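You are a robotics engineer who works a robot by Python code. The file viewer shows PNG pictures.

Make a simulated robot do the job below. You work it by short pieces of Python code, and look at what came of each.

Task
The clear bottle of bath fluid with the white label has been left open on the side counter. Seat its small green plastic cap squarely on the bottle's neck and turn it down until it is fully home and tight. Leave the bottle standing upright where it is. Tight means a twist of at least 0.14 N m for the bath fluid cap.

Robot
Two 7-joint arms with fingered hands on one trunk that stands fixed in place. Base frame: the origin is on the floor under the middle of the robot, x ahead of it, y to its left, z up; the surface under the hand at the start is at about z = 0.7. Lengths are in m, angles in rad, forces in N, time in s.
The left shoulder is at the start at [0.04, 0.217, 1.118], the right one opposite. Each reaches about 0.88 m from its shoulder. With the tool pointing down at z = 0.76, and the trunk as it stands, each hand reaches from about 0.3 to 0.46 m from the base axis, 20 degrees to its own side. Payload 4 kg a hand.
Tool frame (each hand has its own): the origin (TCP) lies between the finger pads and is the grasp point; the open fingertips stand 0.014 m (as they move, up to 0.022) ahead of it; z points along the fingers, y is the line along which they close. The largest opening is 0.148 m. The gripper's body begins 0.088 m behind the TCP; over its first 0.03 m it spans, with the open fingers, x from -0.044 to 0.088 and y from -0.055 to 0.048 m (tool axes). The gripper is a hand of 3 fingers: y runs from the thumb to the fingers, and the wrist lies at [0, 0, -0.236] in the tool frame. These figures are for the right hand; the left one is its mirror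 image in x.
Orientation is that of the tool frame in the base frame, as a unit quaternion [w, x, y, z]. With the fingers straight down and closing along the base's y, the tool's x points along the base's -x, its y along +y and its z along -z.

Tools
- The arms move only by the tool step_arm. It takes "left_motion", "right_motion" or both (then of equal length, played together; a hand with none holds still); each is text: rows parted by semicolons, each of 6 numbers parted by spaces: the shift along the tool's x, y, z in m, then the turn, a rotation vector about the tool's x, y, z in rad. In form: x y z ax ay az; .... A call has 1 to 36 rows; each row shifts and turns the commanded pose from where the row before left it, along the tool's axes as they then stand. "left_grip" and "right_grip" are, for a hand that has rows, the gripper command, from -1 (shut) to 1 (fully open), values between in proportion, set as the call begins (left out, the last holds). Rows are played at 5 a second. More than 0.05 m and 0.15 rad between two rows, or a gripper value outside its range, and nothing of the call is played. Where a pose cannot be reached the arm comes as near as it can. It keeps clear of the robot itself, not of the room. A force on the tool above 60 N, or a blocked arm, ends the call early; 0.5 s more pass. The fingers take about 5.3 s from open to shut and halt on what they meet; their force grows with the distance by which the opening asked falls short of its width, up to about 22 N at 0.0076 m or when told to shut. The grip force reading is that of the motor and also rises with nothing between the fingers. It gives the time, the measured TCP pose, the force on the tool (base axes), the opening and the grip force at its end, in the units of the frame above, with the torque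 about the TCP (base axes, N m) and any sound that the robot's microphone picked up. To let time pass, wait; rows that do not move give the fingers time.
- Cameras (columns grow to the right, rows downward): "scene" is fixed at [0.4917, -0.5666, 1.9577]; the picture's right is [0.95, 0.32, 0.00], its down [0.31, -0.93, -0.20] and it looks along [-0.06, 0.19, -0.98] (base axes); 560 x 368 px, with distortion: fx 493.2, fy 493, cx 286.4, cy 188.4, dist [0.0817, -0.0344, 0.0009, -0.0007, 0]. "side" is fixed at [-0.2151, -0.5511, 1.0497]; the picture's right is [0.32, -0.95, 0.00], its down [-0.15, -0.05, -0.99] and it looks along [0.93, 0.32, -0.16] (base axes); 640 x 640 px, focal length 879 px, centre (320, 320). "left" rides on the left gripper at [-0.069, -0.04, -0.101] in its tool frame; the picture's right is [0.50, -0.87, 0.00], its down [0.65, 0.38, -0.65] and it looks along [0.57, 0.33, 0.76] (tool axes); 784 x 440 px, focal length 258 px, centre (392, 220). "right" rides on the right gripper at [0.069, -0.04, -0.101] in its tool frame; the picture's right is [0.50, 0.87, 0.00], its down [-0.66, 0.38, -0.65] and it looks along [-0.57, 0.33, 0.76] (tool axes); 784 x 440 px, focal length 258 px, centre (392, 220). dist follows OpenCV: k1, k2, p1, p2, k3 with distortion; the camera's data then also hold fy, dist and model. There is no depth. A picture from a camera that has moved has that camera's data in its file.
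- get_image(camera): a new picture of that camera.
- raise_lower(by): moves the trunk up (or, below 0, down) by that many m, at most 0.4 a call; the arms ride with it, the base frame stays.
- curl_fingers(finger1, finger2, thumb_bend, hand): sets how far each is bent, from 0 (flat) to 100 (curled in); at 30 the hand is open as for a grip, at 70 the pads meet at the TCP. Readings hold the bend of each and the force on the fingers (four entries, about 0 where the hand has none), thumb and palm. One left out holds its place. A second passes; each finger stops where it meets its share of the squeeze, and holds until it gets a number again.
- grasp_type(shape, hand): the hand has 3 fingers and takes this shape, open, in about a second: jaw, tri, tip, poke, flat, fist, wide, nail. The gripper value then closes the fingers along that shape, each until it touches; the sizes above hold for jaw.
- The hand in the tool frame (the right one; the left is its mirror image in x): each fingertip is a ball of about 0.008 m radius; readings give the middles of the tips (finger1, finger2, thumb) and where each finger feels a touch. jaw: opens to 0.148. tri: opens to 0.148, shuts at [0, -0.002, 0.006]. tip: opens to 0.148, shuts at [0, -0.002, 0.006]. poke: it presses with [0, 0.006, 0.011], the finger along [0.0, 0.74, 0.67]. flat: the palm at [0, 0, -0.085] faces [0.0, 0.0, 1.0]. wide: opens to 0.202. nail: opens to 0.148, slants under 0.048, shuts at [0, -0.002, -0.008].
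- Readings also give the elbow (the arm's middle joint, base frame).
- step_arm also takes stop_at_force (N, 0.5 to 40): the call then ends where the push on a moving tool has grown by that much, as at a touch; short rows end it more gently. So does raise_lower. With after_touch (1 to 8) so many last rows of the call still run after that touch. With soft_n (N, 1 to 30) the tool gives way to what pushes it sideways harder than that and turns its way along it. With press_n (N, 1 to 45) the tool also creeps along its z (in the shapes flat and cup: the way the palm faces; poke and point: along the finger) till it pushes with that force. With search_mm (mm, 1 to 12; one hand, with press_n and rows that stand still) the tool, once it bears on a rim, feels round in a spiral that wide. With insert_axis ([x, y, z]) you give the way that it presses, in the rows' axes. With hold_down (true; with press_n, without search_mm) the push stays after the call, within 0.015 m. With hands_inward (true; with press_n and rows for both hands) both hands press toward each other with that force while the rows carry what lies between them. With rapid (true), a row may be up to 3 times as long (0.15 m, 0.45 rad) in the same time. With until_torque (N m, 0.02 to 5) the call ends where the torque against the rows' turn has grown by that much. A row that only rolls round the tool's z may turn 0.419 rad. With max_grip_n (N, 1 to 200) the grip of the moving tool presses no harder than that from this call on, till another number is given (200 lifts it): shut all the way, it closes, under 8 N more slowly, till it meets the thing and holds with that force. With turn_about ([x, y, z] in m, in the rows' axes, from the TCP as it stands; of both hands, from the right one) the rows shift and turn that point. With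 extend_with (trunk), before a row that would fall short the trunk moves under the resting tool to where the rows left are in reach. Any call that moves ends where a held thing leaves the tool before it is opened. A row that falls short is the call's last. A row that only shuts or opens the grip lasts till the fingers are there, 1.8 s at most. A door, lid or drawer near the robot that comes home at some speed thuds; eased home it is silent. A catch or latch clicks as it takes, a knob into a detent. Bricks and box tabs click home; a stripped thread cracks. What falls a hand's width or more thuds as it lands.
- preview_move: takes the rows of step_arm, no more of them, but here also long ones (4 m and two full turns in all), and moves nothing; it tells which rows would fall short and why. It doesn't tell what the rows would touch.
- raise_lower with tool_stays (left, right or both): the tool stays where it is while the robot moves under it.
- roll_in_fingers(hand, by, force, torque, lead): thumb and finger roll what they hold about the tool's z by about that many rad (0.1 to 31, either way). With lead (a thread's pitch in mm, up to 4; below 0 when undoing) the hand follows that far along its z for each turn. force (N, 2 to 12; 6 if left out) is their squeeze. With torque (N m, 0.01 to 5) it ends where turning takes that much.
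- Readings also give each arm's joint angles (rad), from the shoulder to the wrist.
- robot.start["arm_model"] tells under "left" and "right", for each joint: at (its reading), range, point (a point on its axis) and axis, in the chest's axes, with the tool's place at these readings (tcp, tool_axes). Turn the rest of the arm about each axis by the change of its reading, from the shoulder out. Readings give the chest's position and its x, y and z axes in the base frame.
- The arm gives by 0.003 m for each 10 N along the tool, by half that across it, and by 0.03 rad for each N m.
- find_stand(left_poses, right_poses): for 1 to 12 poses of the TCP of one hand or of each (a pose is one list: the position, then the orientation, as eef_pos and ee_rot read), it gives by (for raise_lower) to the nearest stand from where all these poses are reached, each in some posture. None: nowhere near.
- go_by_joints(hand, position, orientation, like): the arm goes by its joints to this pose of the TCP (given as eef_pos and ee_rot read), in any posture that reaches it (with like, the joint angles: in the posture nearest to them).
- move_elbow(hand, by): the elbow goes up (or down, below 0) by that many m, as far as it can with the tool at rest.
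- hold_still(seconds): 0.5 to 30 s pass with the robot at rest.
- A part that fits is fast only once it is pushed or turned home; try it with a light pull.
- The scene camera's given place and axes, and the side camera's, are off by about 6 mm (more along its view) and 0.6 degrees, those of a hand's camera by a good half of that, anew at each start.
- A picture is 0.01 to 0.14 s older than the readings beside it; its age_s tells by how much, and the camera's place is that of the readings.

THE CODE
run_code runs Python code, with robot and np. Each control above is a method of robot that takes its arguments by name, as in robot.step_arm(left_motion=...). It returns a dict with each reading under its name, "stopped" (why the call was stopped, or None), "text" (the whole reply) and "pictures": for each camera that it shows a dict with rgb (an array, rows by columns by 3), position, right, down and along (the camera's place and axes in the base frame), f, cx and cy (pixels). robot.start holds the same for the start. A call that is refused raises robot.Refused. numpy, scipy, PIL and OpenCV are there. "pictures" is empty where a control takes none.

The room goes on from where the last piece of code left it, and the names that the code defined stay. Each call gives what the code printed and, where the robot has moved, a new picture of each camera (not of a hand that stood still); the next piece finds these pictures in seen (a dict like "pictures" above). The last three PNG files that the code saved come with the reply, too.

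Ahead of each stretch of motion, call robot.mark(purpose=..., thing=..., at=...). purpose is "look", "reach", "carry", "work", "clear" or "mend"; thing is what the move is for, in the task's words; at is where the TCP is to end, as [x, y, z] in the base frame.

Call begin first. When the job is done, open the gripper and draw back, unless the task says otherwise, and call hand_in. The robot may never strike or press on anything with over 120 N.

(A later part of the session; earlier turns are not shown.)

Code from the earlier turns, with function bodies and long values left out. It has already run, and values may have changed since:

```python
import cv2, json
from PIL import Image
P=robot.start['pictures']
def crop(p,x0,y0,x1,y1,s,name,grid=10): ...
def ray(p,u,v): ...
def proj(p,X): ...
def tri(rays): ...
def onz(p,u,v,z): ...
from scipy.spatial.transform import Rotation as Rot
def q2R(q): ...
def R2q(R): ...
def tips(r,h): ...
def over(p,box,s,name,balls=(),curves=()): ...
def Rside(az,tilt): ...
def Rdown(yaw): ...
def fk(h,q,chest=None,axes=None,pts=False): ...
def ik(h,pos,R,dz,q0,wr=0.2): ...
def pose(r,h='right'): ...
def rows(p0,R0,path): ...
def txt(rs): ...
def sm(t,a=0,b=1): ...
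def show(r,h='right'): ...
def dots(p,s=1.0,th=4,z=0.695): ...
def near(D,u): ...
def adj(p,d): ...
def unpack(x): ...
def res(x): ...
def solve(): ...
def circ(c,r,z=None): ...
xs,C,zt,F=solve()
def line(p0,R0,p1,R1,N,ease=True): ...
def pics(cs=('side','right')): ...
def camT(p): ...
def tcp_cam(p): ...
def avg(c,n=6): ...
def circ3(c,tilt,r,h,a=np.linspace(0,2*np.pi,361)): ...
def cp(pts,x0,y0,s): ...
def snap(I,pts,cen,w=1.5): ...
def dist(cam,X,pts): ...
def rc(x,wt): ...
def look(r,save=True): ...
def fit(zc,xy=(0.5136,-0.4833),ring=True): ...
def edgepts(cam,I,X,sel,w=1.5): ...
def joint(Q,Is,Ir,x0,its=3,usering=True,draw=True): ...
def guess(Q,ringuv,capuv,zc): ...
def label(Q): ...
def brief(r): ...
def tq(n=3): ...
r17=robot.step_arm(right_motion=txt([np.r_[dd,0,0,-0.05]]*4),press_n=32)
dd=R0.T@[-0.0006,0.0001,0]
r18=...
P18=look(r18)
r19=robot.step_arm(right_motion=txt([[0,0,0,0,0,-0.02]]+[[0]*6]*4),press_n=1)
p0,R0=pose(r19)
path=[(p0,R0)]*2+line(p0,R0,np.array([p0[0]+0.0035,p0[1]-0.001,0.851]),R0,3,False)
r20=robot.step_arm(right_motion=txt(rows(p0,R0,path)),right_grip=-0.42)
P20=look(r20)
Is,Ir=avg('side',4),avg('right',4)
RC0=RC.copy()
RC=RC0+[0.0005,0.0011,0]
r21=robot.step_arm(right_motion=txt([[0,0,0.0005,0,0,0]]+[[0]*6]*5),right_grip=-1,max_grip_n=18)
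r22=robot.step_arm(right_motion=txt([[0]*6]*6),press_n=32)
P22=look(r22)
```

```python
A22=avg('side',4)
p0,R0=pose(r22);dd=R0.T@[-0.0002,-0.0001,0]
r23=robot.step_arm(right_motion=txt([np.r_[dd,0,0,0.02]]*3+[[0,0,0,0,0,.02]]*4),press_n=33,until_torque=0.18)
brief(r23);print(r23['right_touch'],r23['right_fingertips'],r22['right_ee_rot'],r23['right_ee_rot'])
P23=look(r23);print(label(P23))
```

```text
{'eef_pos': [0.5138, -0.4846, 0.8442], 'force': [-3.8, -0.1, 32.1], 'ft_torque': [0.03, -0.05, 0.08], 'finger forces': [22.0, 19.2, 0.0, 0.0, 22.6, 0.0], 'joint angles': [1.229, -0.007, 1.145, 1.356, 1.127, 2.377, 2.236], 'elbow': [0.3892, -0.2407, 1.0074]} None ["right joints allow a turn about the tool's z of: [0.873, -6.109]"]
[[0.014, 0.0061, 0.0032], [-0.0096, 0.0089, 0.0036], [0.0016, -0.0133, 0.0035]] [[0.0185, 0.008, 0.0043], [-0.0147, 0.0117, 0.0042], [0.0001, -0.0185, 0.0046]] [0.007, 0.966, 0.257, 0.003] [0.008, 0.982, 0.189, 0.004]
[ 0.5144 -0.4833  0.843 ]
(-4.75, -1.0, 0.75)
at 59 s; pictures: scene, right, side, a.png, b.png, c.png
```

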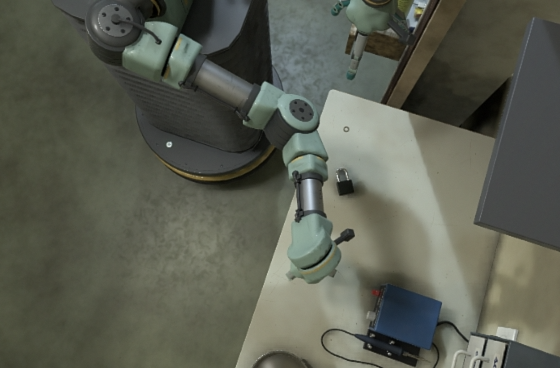

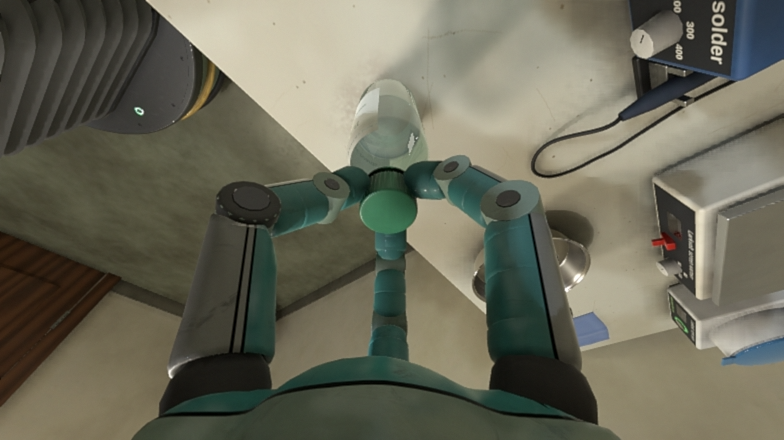

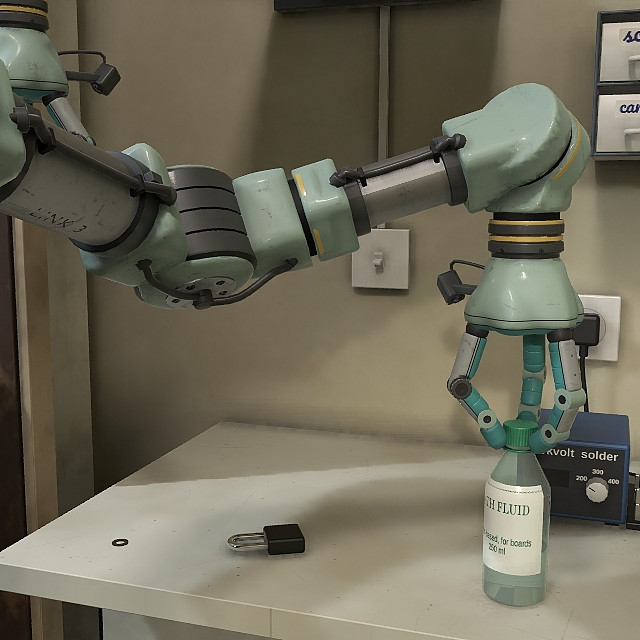

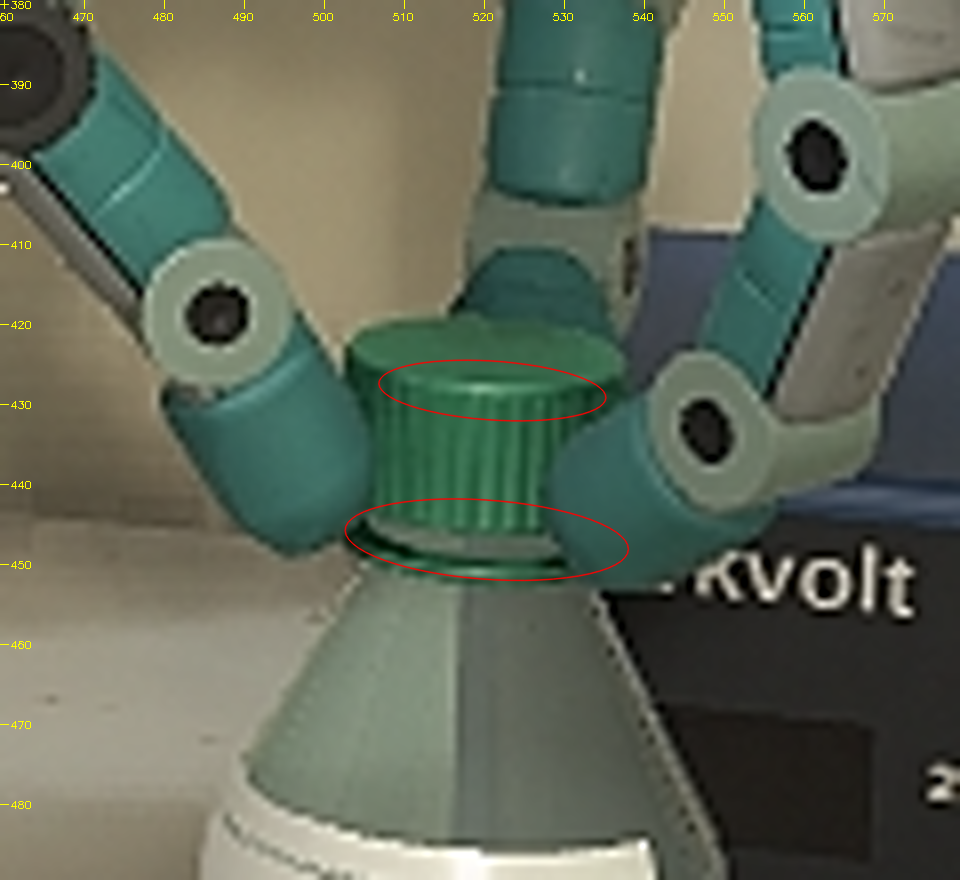

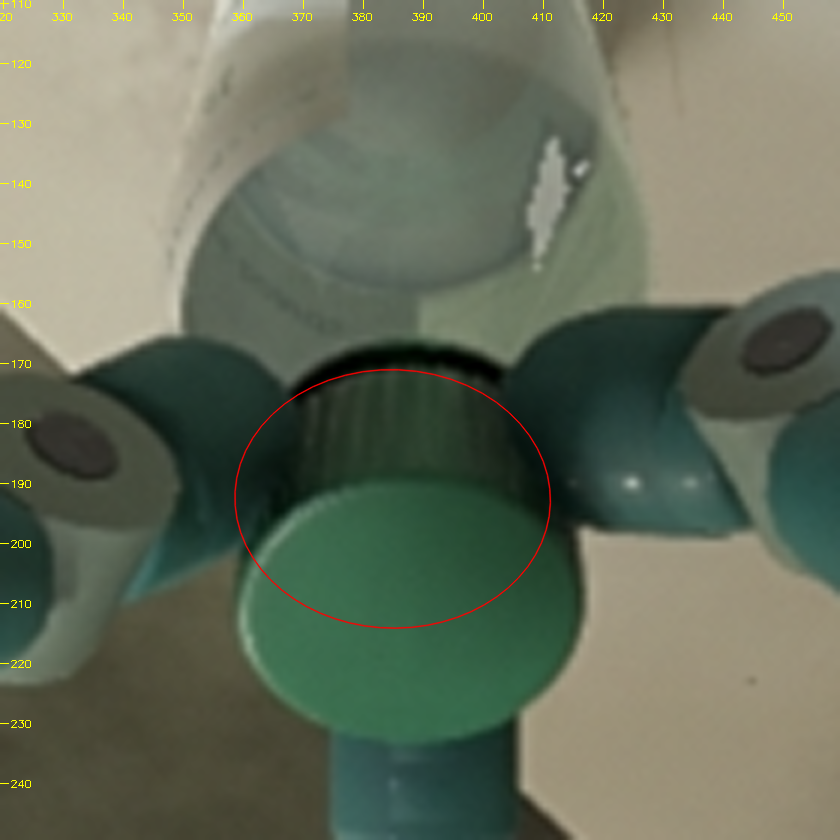

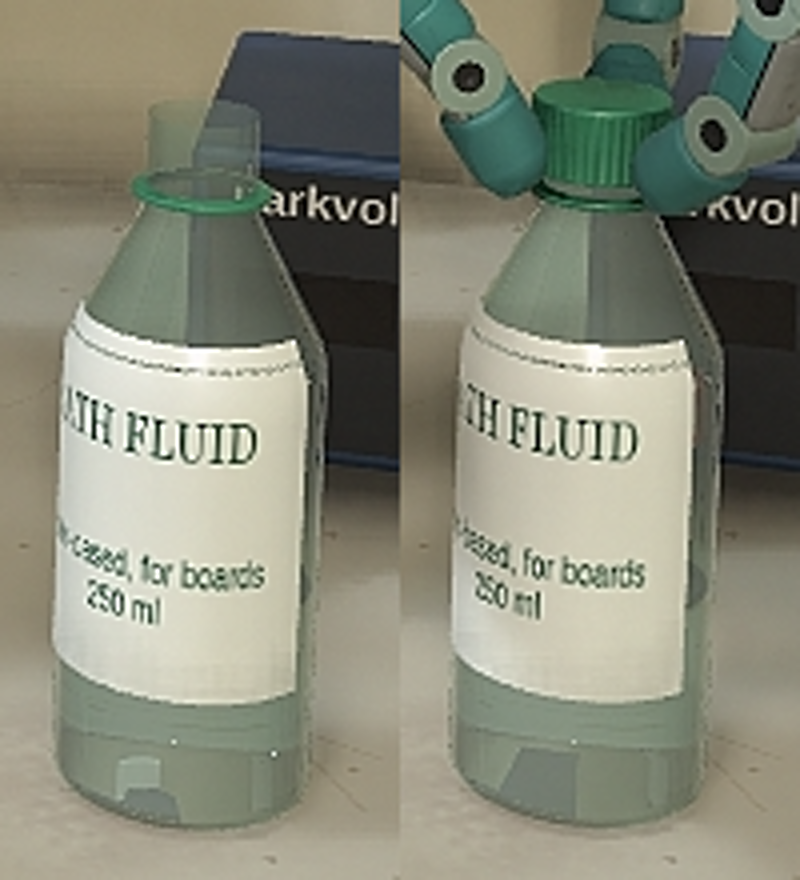

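```python
def st(r):
    print('t',r['time_s'],'z',r['right_eef_pos'][2],'F',r['right_force'],'T',r['right_ft_torque'],'ff',[r['right_finger forces'][i] for i in(0,1,4)],'bend',r['right_bend'],r['stopped']);print('    ',r['right_fingertips'],r.get('right_touch'))
p0,R0=pose(r23);dd=R0.T@[-0.0005,0,0]
r24=robot.step_arm(right_motion=txt([np.r_[dd,0,0,0.02]]*4),press_n=33,right_grip=-1,max_grip_n=200,until_torque=0.1)
st(r24)
st(robot.hold_still(seconds=0.5))
P24=look(r24);print(label(P24))
```

```text
t 59.9 z 0.8435 F [0.0, 0.5, 32.5] T [0.1, -0.1, 0.03] ff [26.0, 21.7, 25.0] bend [64.0, 66.0, 62.0] None
     [[0.0189, 0.0062, 0.0037], [-0.0144, 0.0119, 0.0028], [-0.0004, -0.0187, 0.0028]] [[0.0156, 0.0063, 0.004], [-0.0092, 0.01, 0.0024], [-0.0003, -0.0138, 0.0041]]
t 60.4 z 0.8435 F [-0.5, 0.3, 32.0] T [0.08, -0.11, 0.02] ff [26.0, 21.7, 25.1] bend [64.0, 66.0, 62.0] None
     [[0.0189, 0.0062, 0.0037], [-0.0144, 0.0119, 0.0028], [-0.0004, -0.0187, 0.0028]] [[0.0152, 0.0059, 0.0042], [-0.0092, 0.0104, 0.003], [-0.0003, -0.0144, 0.0038]]
[ 0.5131 -0.482   0.8437]
(-5.0, -0.75, 0.76)
at 60 s; pictures: scene, right, side, a.png, b.png, c.png
```

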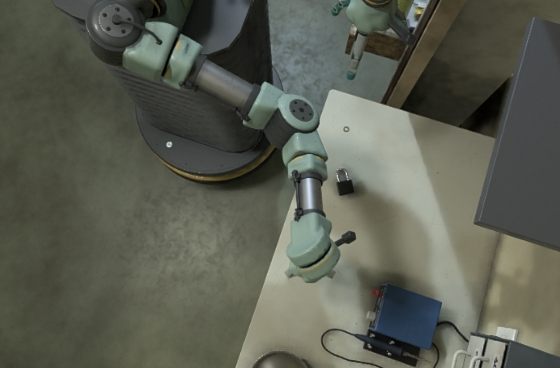

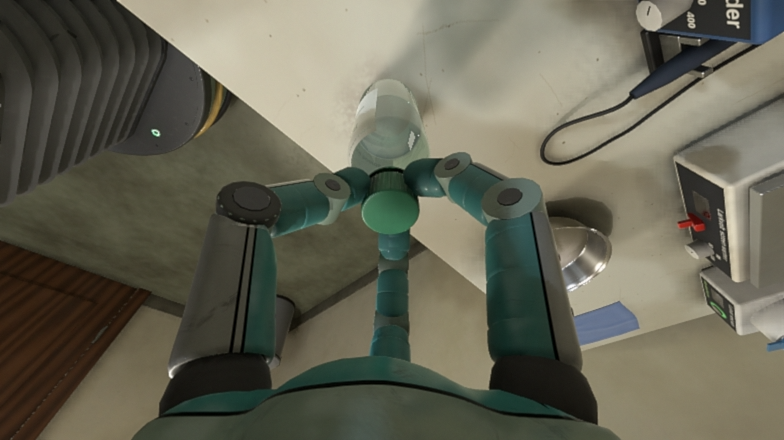

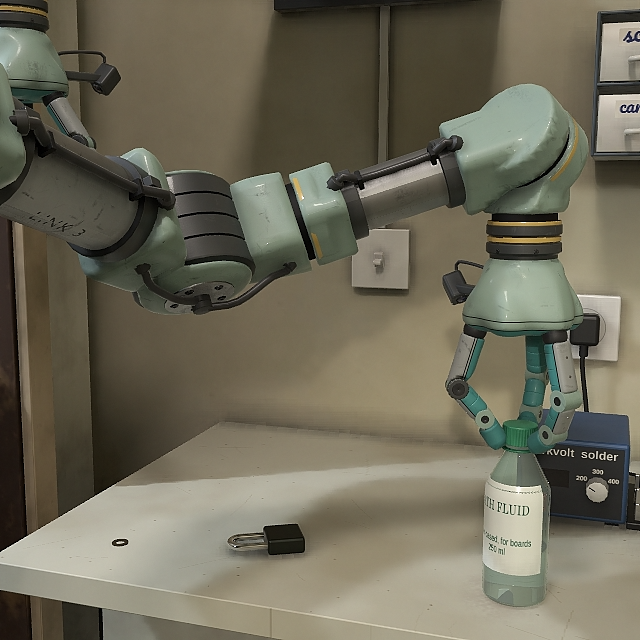

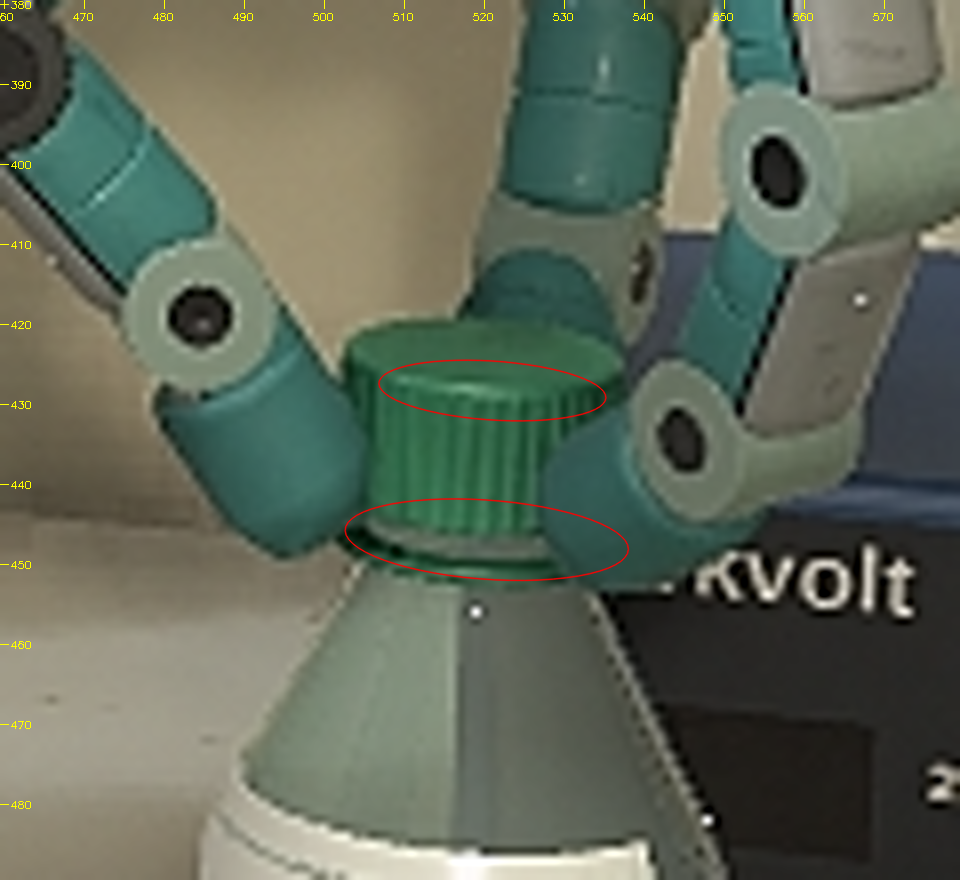

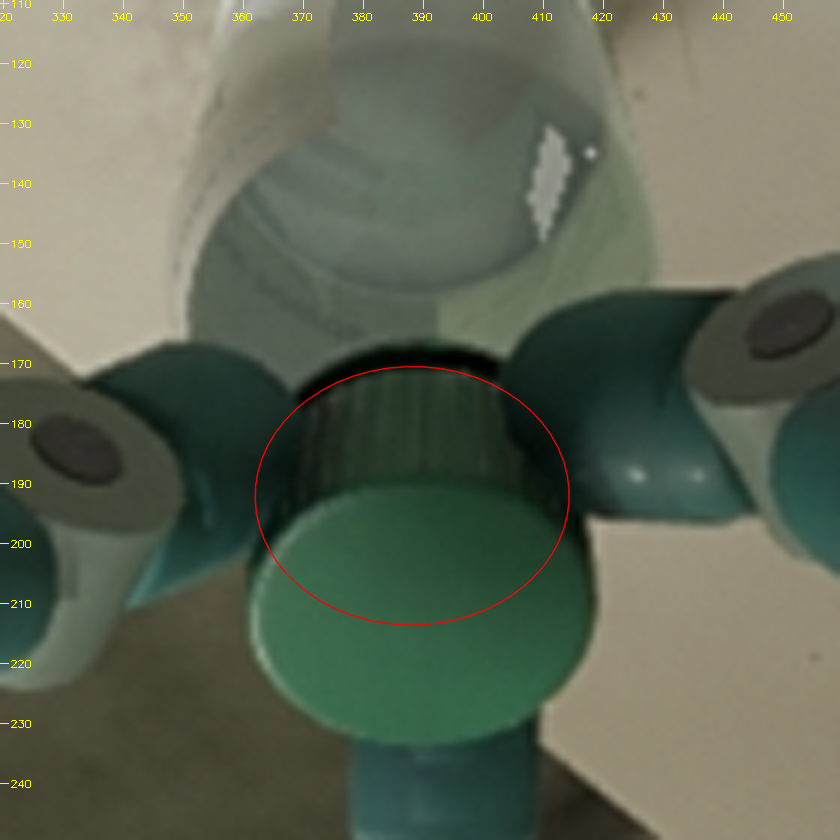

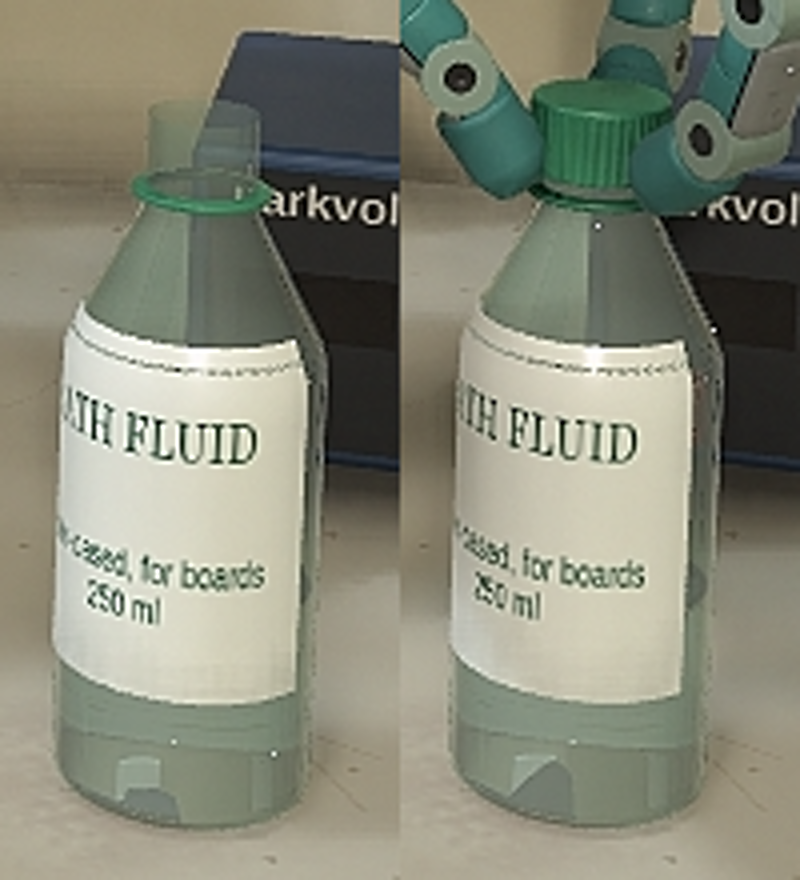

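```python
for b in (67,66):
    r25=robot.curl_fingers(finger1=78,finger2=b,thumb_bend=76,hand='right');st(r25)
    if r25['right_finger forces'][1]<17.5 or r25['right_ft_torque'][2]>0.17: break
P25=look(r25);print(label(P25))
```

```text
t 61.7 z 0.8355 F [0.1, 3.8, 19.9] T [-0.01, -0.04, -0.03] ff [13.0, 5.7, 9.6] bend [63.0, 62.0, 70.0] None
     [[0.0154, 0.0141, 0.0066], [-0.0203, 0.0057, 0.0088], [0.0001, -0.0107, 0.0076]] [[0.0114, 0.0122, 0.0079], [-0.0166, 0.0075, 0.0124], [0.0001, -0.0059, 0.0095]]
[ 0.5126 -0.4799  0.8367]
(-1.0, -0.5, 0.67)
at 62 s; pictures: scene, right, side, a.png, b.png, c.png
```

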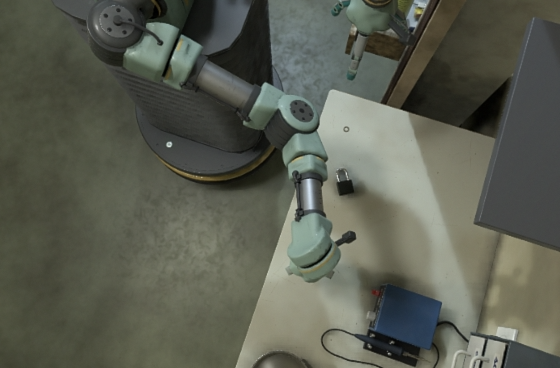

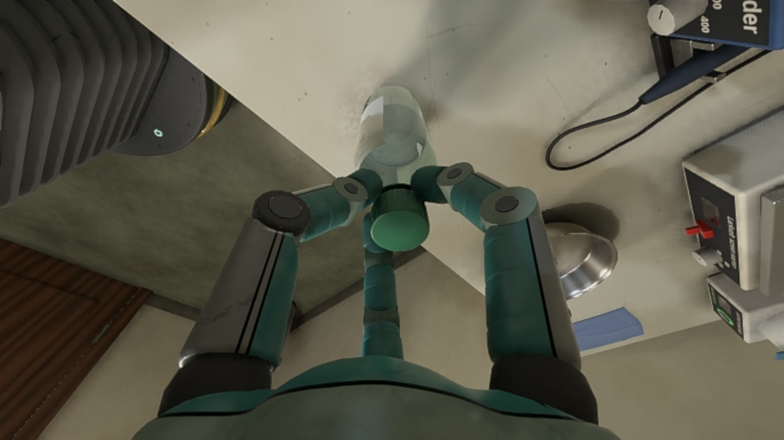

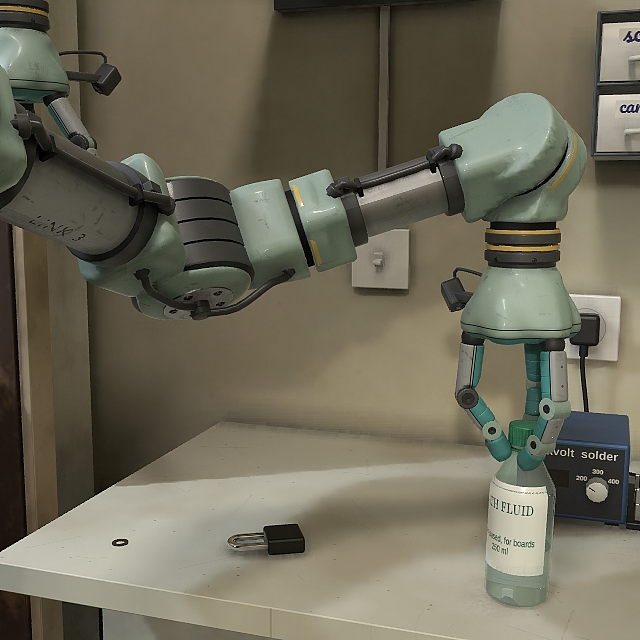

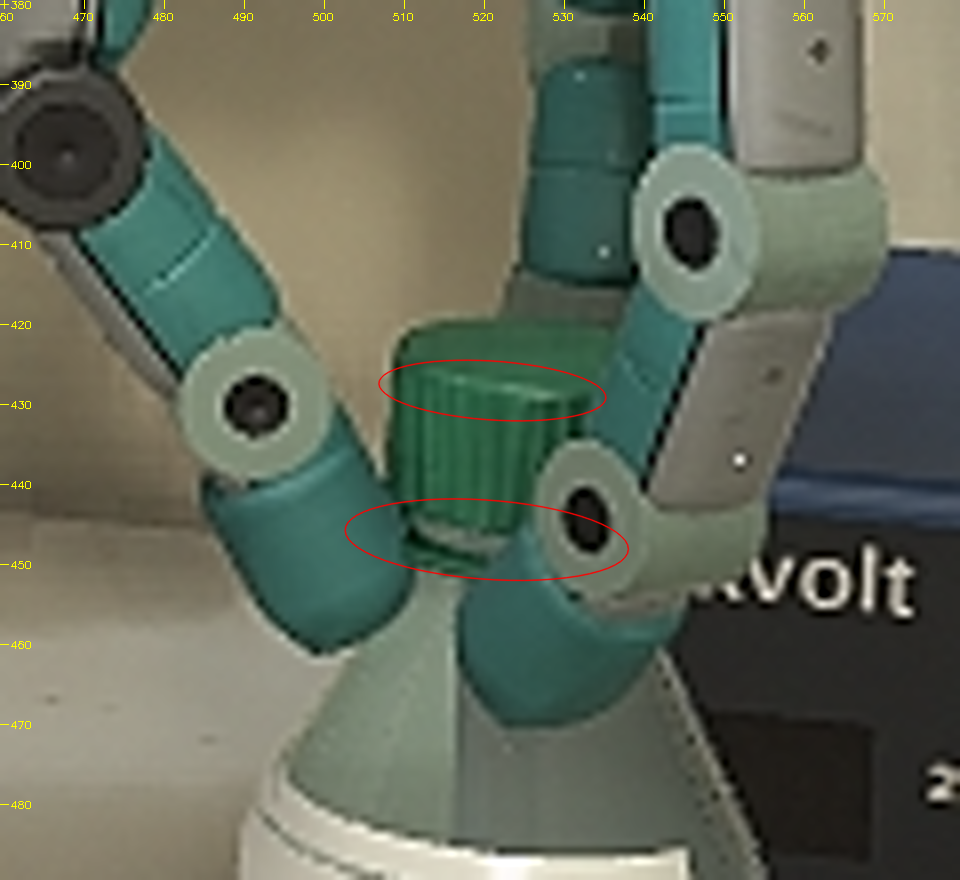

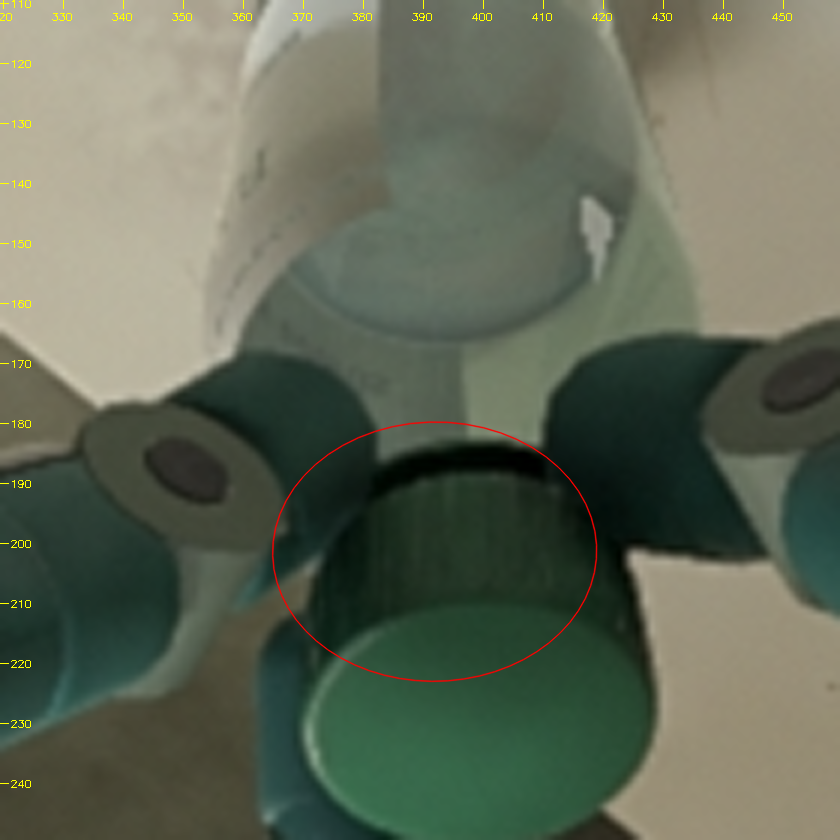

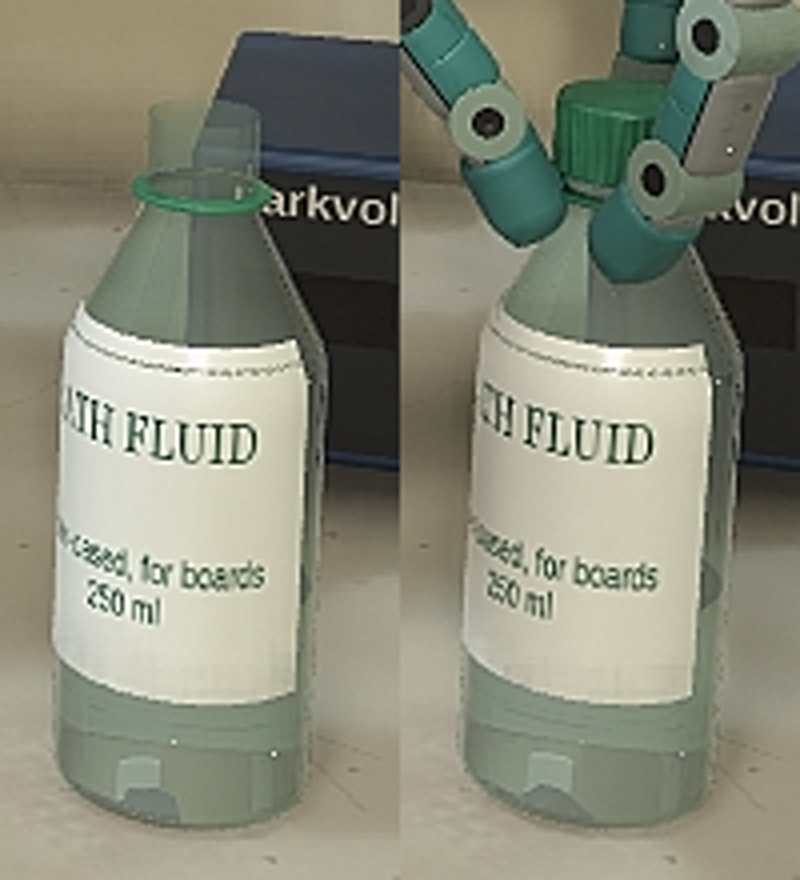

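```python
robot.mark(purpose='mend',thing='bottle of bath fluid',at=[0.513,-0.482,0.838])
r26=robot.step_arm(right_motion=txt([[0,0,-0.002,0,0,0]]*3))
st(r26)
r27=robot.step_arm(right_motion=txt([[0]*6]*9),right_grip=0.03)
st(r27);print(r27['right_eef_pos'],r27['right_ee_rot'],r27['right_opening'])
P27=look(r27);print(label(P27))
```

```text
t 62.7 z 0.8375 F [-0.8, 2.6, 13.1] T [-0.04, -0.12, -0.02] ff [12.5, 6.9, 8.0] bend [61.0, 62.0, 70.0] None
     [[0.0185, 0.0151, 0.0072], [-0.0186, 0.01, 0.0077], [0.0, -0.0076, 0.0078]] [[0.0132, 0.0141, 0.0083], [-0.0144, 0.0108, 0.0128], [0.0, -0.0028, 0.0112]]
t 65.7 z 0.8299 F [0.3, -0.7, -0.2] T [-0.02, 0.03, -0.03] ff [0.1, 0.0, 0.1] bend [49.0, 49.0, 49.0] None
     [[0.0409, 0.0239, 0.0062], [-0.0397, 0.0225, 0.0062], [0.0002, -0.0464, 0.0056]] None
[0.5122, -0.485, 0.8299] [0.003, 0.989, 0.149, 0.0] 0.0769
[ 0.5118 -0.4848  0.8309]
(2.25, 0.5, 0.83)
at 66 s; pictures: scene, right, side, a.png, b.png, c.png
```

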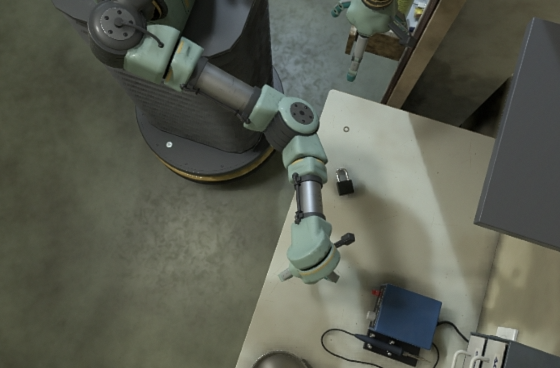

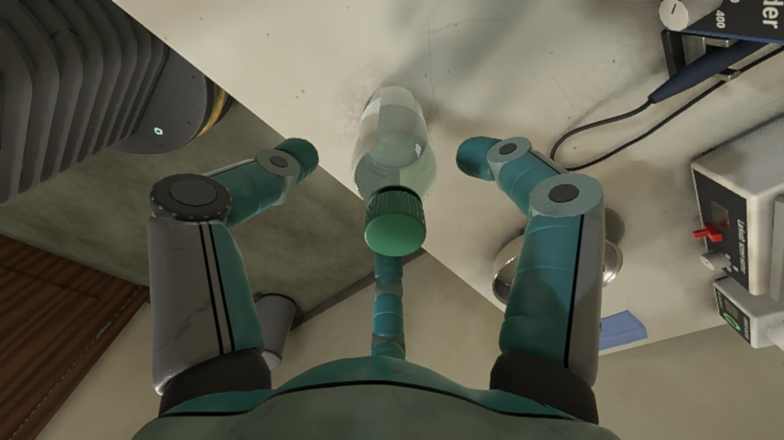

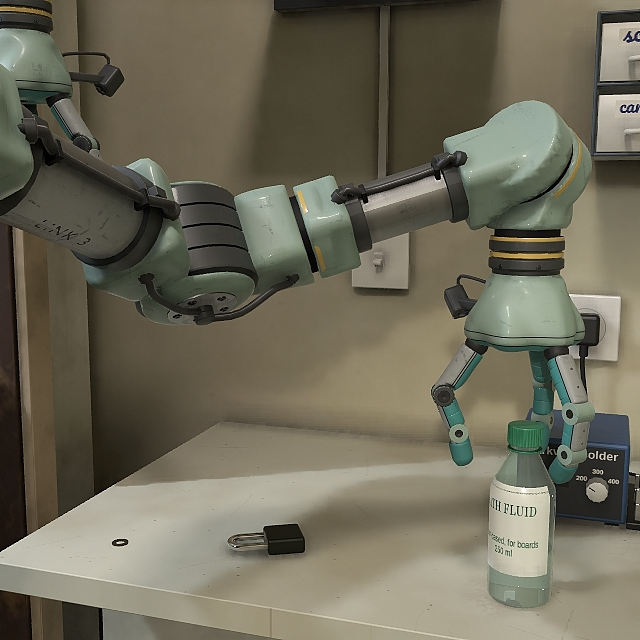

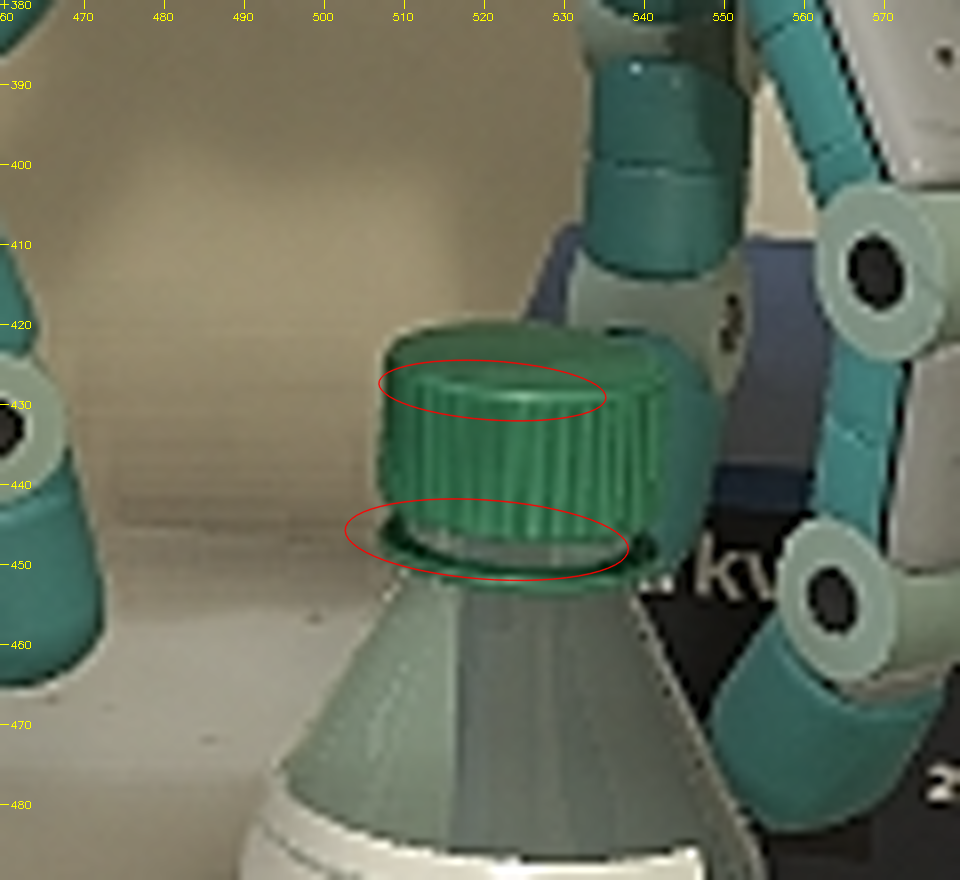

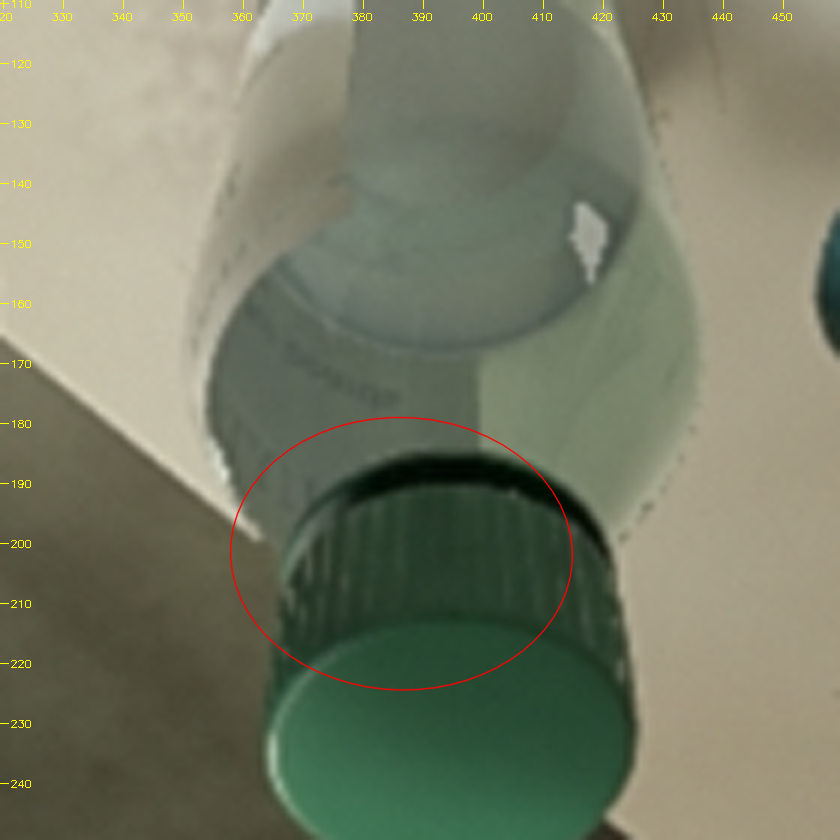

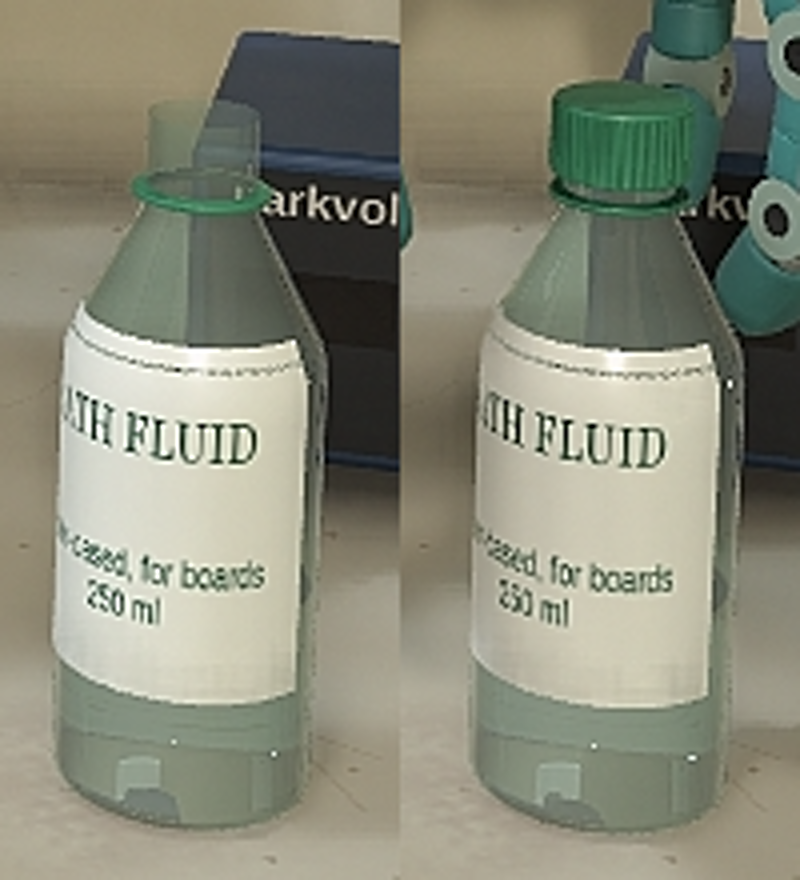

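```python
cr=adj(P27['right'],xs[6:12]);cs=adj(P27['side'],xs[:6])
cap=onz(cr,395,234.5,0.851);print(cap,tri([ray(cr,395,234.5),ray(cs,525.4,424.3)]))
p0,R0=tcp_cam(P27['right'])
yaw0=np.arctan2(-R0[1,0],-R0[0,0]);print(yaw0)
zt_=np.array([-0.0125,0.010,-1]);zt_/=np.linalg.norm(zt_)
R1=Rot.from_rotvec(np.cross([0,0,-1],zt_)).as_matrix()@Rdown(yaw0+0.6)
palm=np.r_[cap[:2]+[0,-0.001],0.851]
p1=palm+R1@[0,0,0.085]
print(p1,R1[:,2])
path=[(np.r_[p0[:2]+(p1-p0)[:2]*sm(t,0,.5),p0[2]+(p1[2]+0.008-p0[2])*t],R) for t,(_,R) in zip(np.arange(1,12)/11,line(p0,R0,p1,R1,11))]
path+=[(p1+[0,0,z],R1) for z in np.arange(0.0065,-0.008,-0.0015)]
print(robot.preview_move(right_motion=txt(rows(p0,R0,path+[(p1-[0,0,.03],R1)])))['text'])
robot.mark(purpose='reach',thing='green plastic cap',at=p1.tolist())
r28=robot.step_arm(right_motion=txt(rows(p0,R0,path)),stop_at_force=3)
show(r28)
P28=look(r28);print(label(P28))
```

```text
[ 0.5146 -0.4883  0.851 ] (array([ 0.5148, -0.4873,  0.8511]), [np.float64(0.0007), np.float64(0.0007)])
-2.8409655817588075
[ 0.5136 -0.4884  0.766 ] [-0.0125  0.01   -0.9999]
every row is in reach
right fingertips at the last pose, as now bent (base frame): [[0.557, -0.47, 0.73], [0.506, -0.532, 0.73], [0.477, -0.458, 0.731]]
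time_s: 70.6
right_eef_pos: [0.5136, -0.4892, 0.7633]
right_ee_rot: [-0.008, 0.9, 0.435, -0.006]
right_force: [-0.3, 0.7, 2.5]
right_ft_torque: [-0.06, 0.02, -0.01]
right_opening: 0.0769
right_grasp_force: 0.2
right_shape: jaw
right_bend: [49.0, 49.0, 49.0]
right_finger forces: [0.1, 0.1, 0.1, 0.1, 0.1, 1.8]
right_fingertips: [[0.0409, 0.0239, 0.0062], [-0.0397, 0.0225, 0.0062], [0.0002, -0.0464, 0.0056]]
right_joint angles: [1.105, 0.017, 1.182, 1.262, 1.347, 2.224, 1.894]
right_elbow: [0.3668, -0.2481, 0.9639]
right joints allow a turn about the tool's z of: [1.047, -5.061]
trunk travel left (down, up): [-0.288, 0.217]
chest position: [0.0049, -0.0015, 1.1168]
chest axes: [[1.0, 0.0, -0.005], [0.0, 1.0, 0.0011], [0.005, -0.0011, 1.0]]
stopped in row 21 (right hand): the force on the tool changed by as much as was asked; the commanded pose now lies on the row's line, as far along as the tool got
[ 0.5126 -0.4882  0.7634]
(2.25, 0.25, 0.72)
at 71 s; pictures: scene, right, side, a.png, b.png, c.png
```

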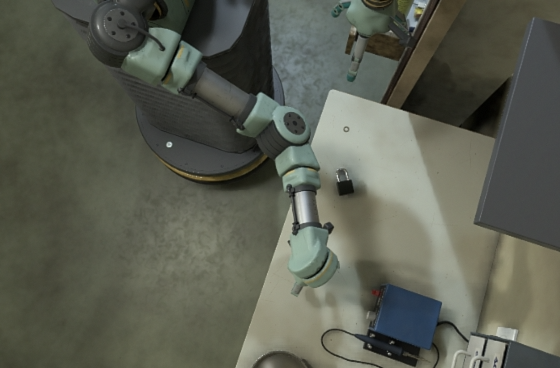

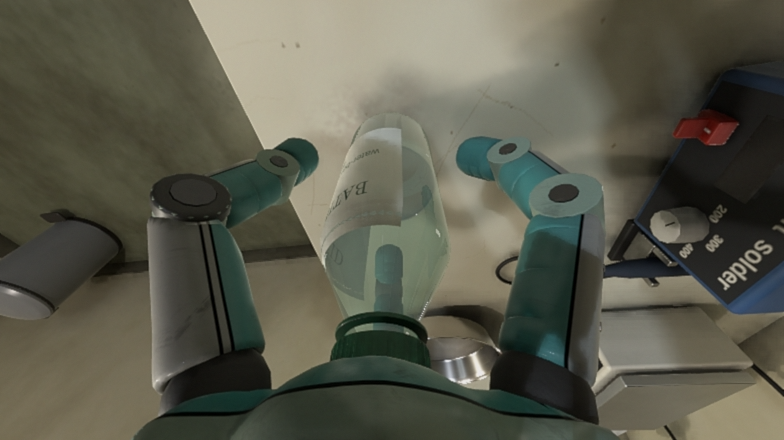

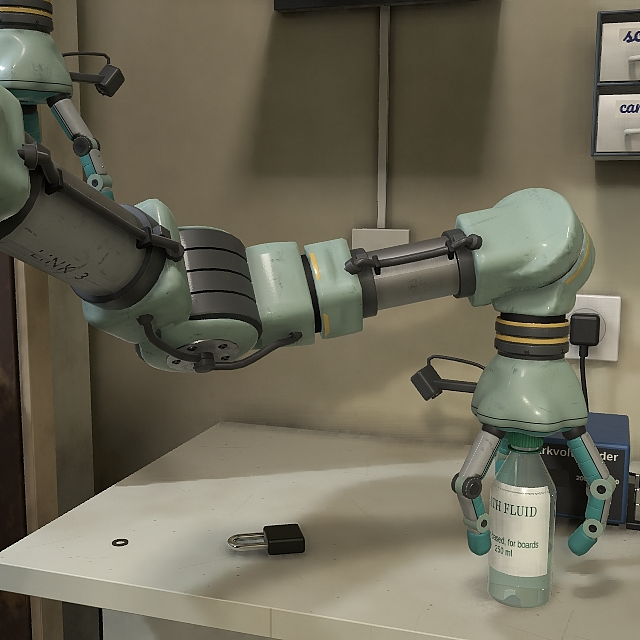

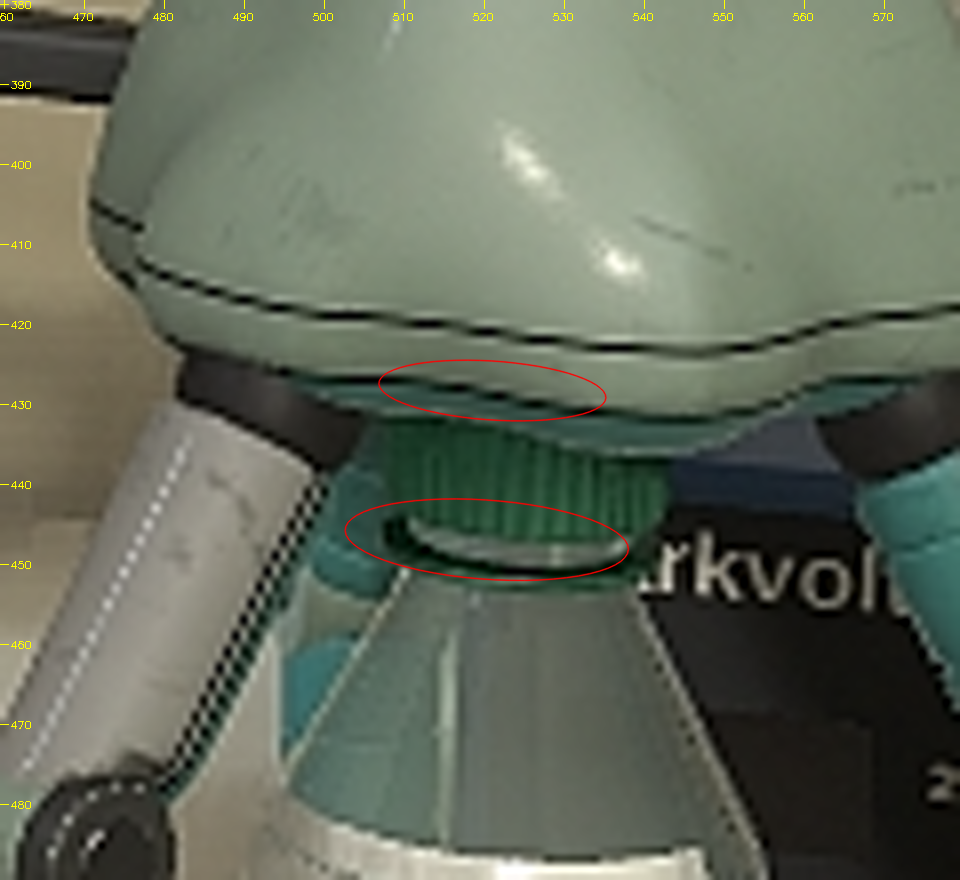

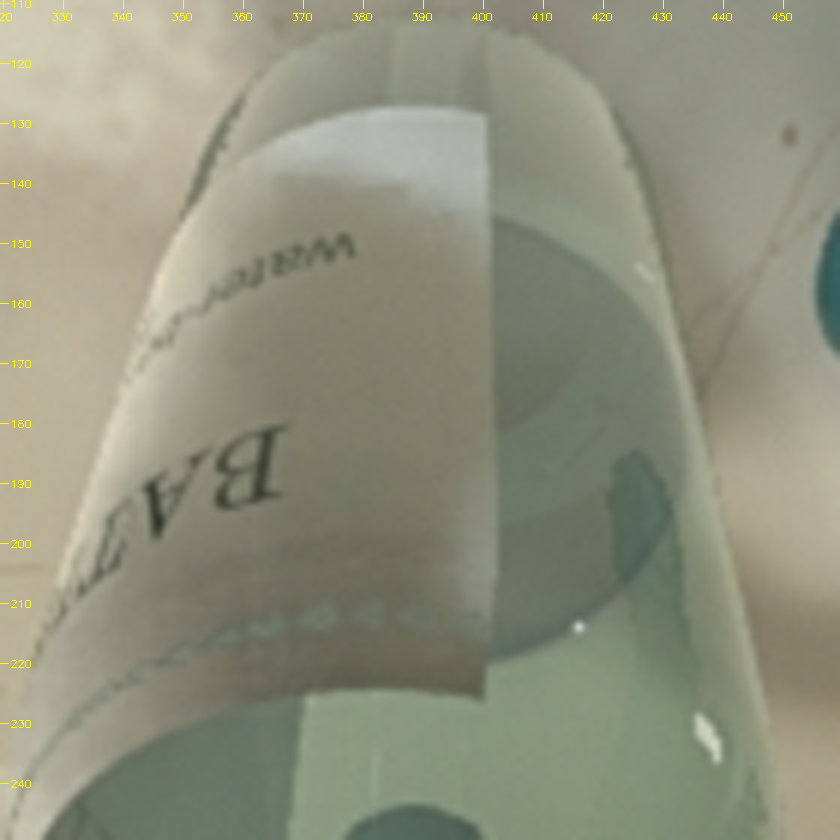

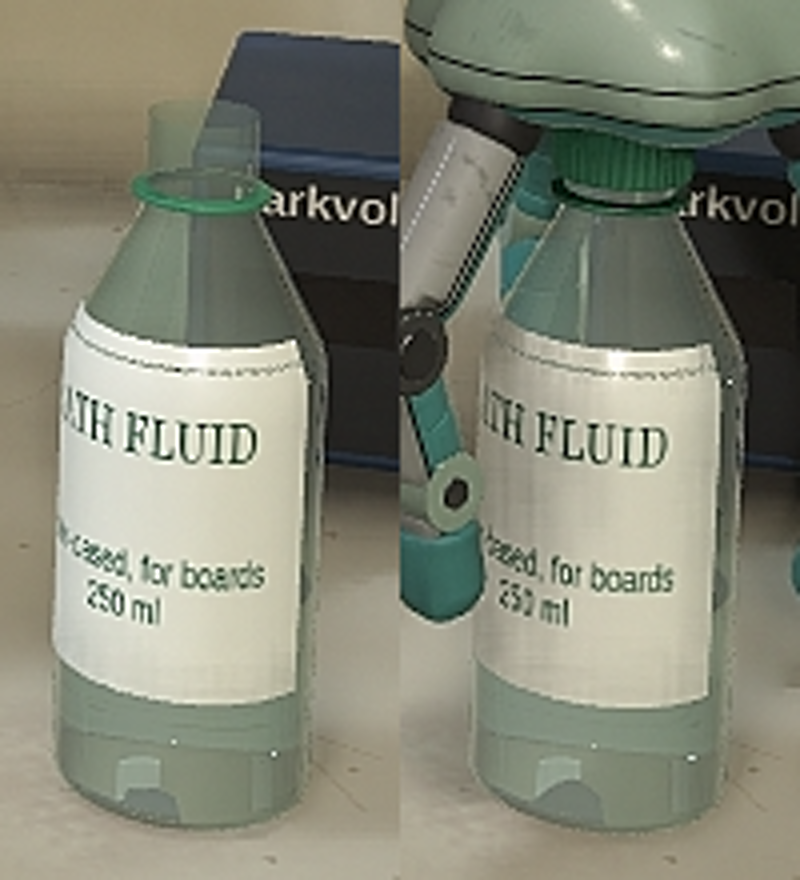

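```python
robot.mark(purpose='work',thing='green plastic cap',at=[0.514,-0.488,0.762])
def st2(r):
    F=np.array(r['right_force']);T=np.array(r['right_ft_torque']);Tp=T-np.cross([0,0,.088],F);Tb=T-np.cross([0,0,-.063],F)
    print('t',r['time_s'],r['right_eef_pos'],'zaxis',pose(r)[1][:2,2],'F',F,'T',T,'cop palm',np.array([-Tp[1],Tp[0]])/F[2],'base',np.array([-Tb[1],Tb[0]])/F[2],r['right_finger forces'],r['stopped'])
def look2():
    Q=pics();Ir=avg('right',5);Is=avg('side',3)
    q=dict(Q['right']);q['rgb']=(255*(Ir/255)**.55).astype(np.uint8);crop(q,310,160,470,370,5,'a.png')
    Image.fromarray(cv2.resize(np.hstack([P['side']['rgb'][400:620,470:570],Is[400:620,470:570].astype(np.uint8)]),None,fx=4,fy=4,interpolation=cv2.INTER_CUBIC)).save('c.png')
    Q['Ir']=Ir;Q['Is']=Is;print(label(Q));return Q
p0,R0=pose(r28);dd=R0.T@[-0.0001,-0.0002,0]
r29=robot.step_arm(right_motion=txt([np.r_[dd,0,0,0]]*5+[[0]*6]*3),press_n=38)
st2(r29)
P29=look2()
```

```text
t 72.4 [0.5143, -0.4881, 0.7619] zaxis [-0.0036 -0.0017] F [-0.5  1.6 38.3] T [ 0.02 -0.04 -0.01] cop palm [-0.0001  0.0042] base [ 0.0019 -0.0021] [0.0, 0.0, 0.0, 0.0, 0.0, 37.8] None
(2.25, 0.5, 0.77)
at 72 s; pictures: scene, left, side, a.png, c.png
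```

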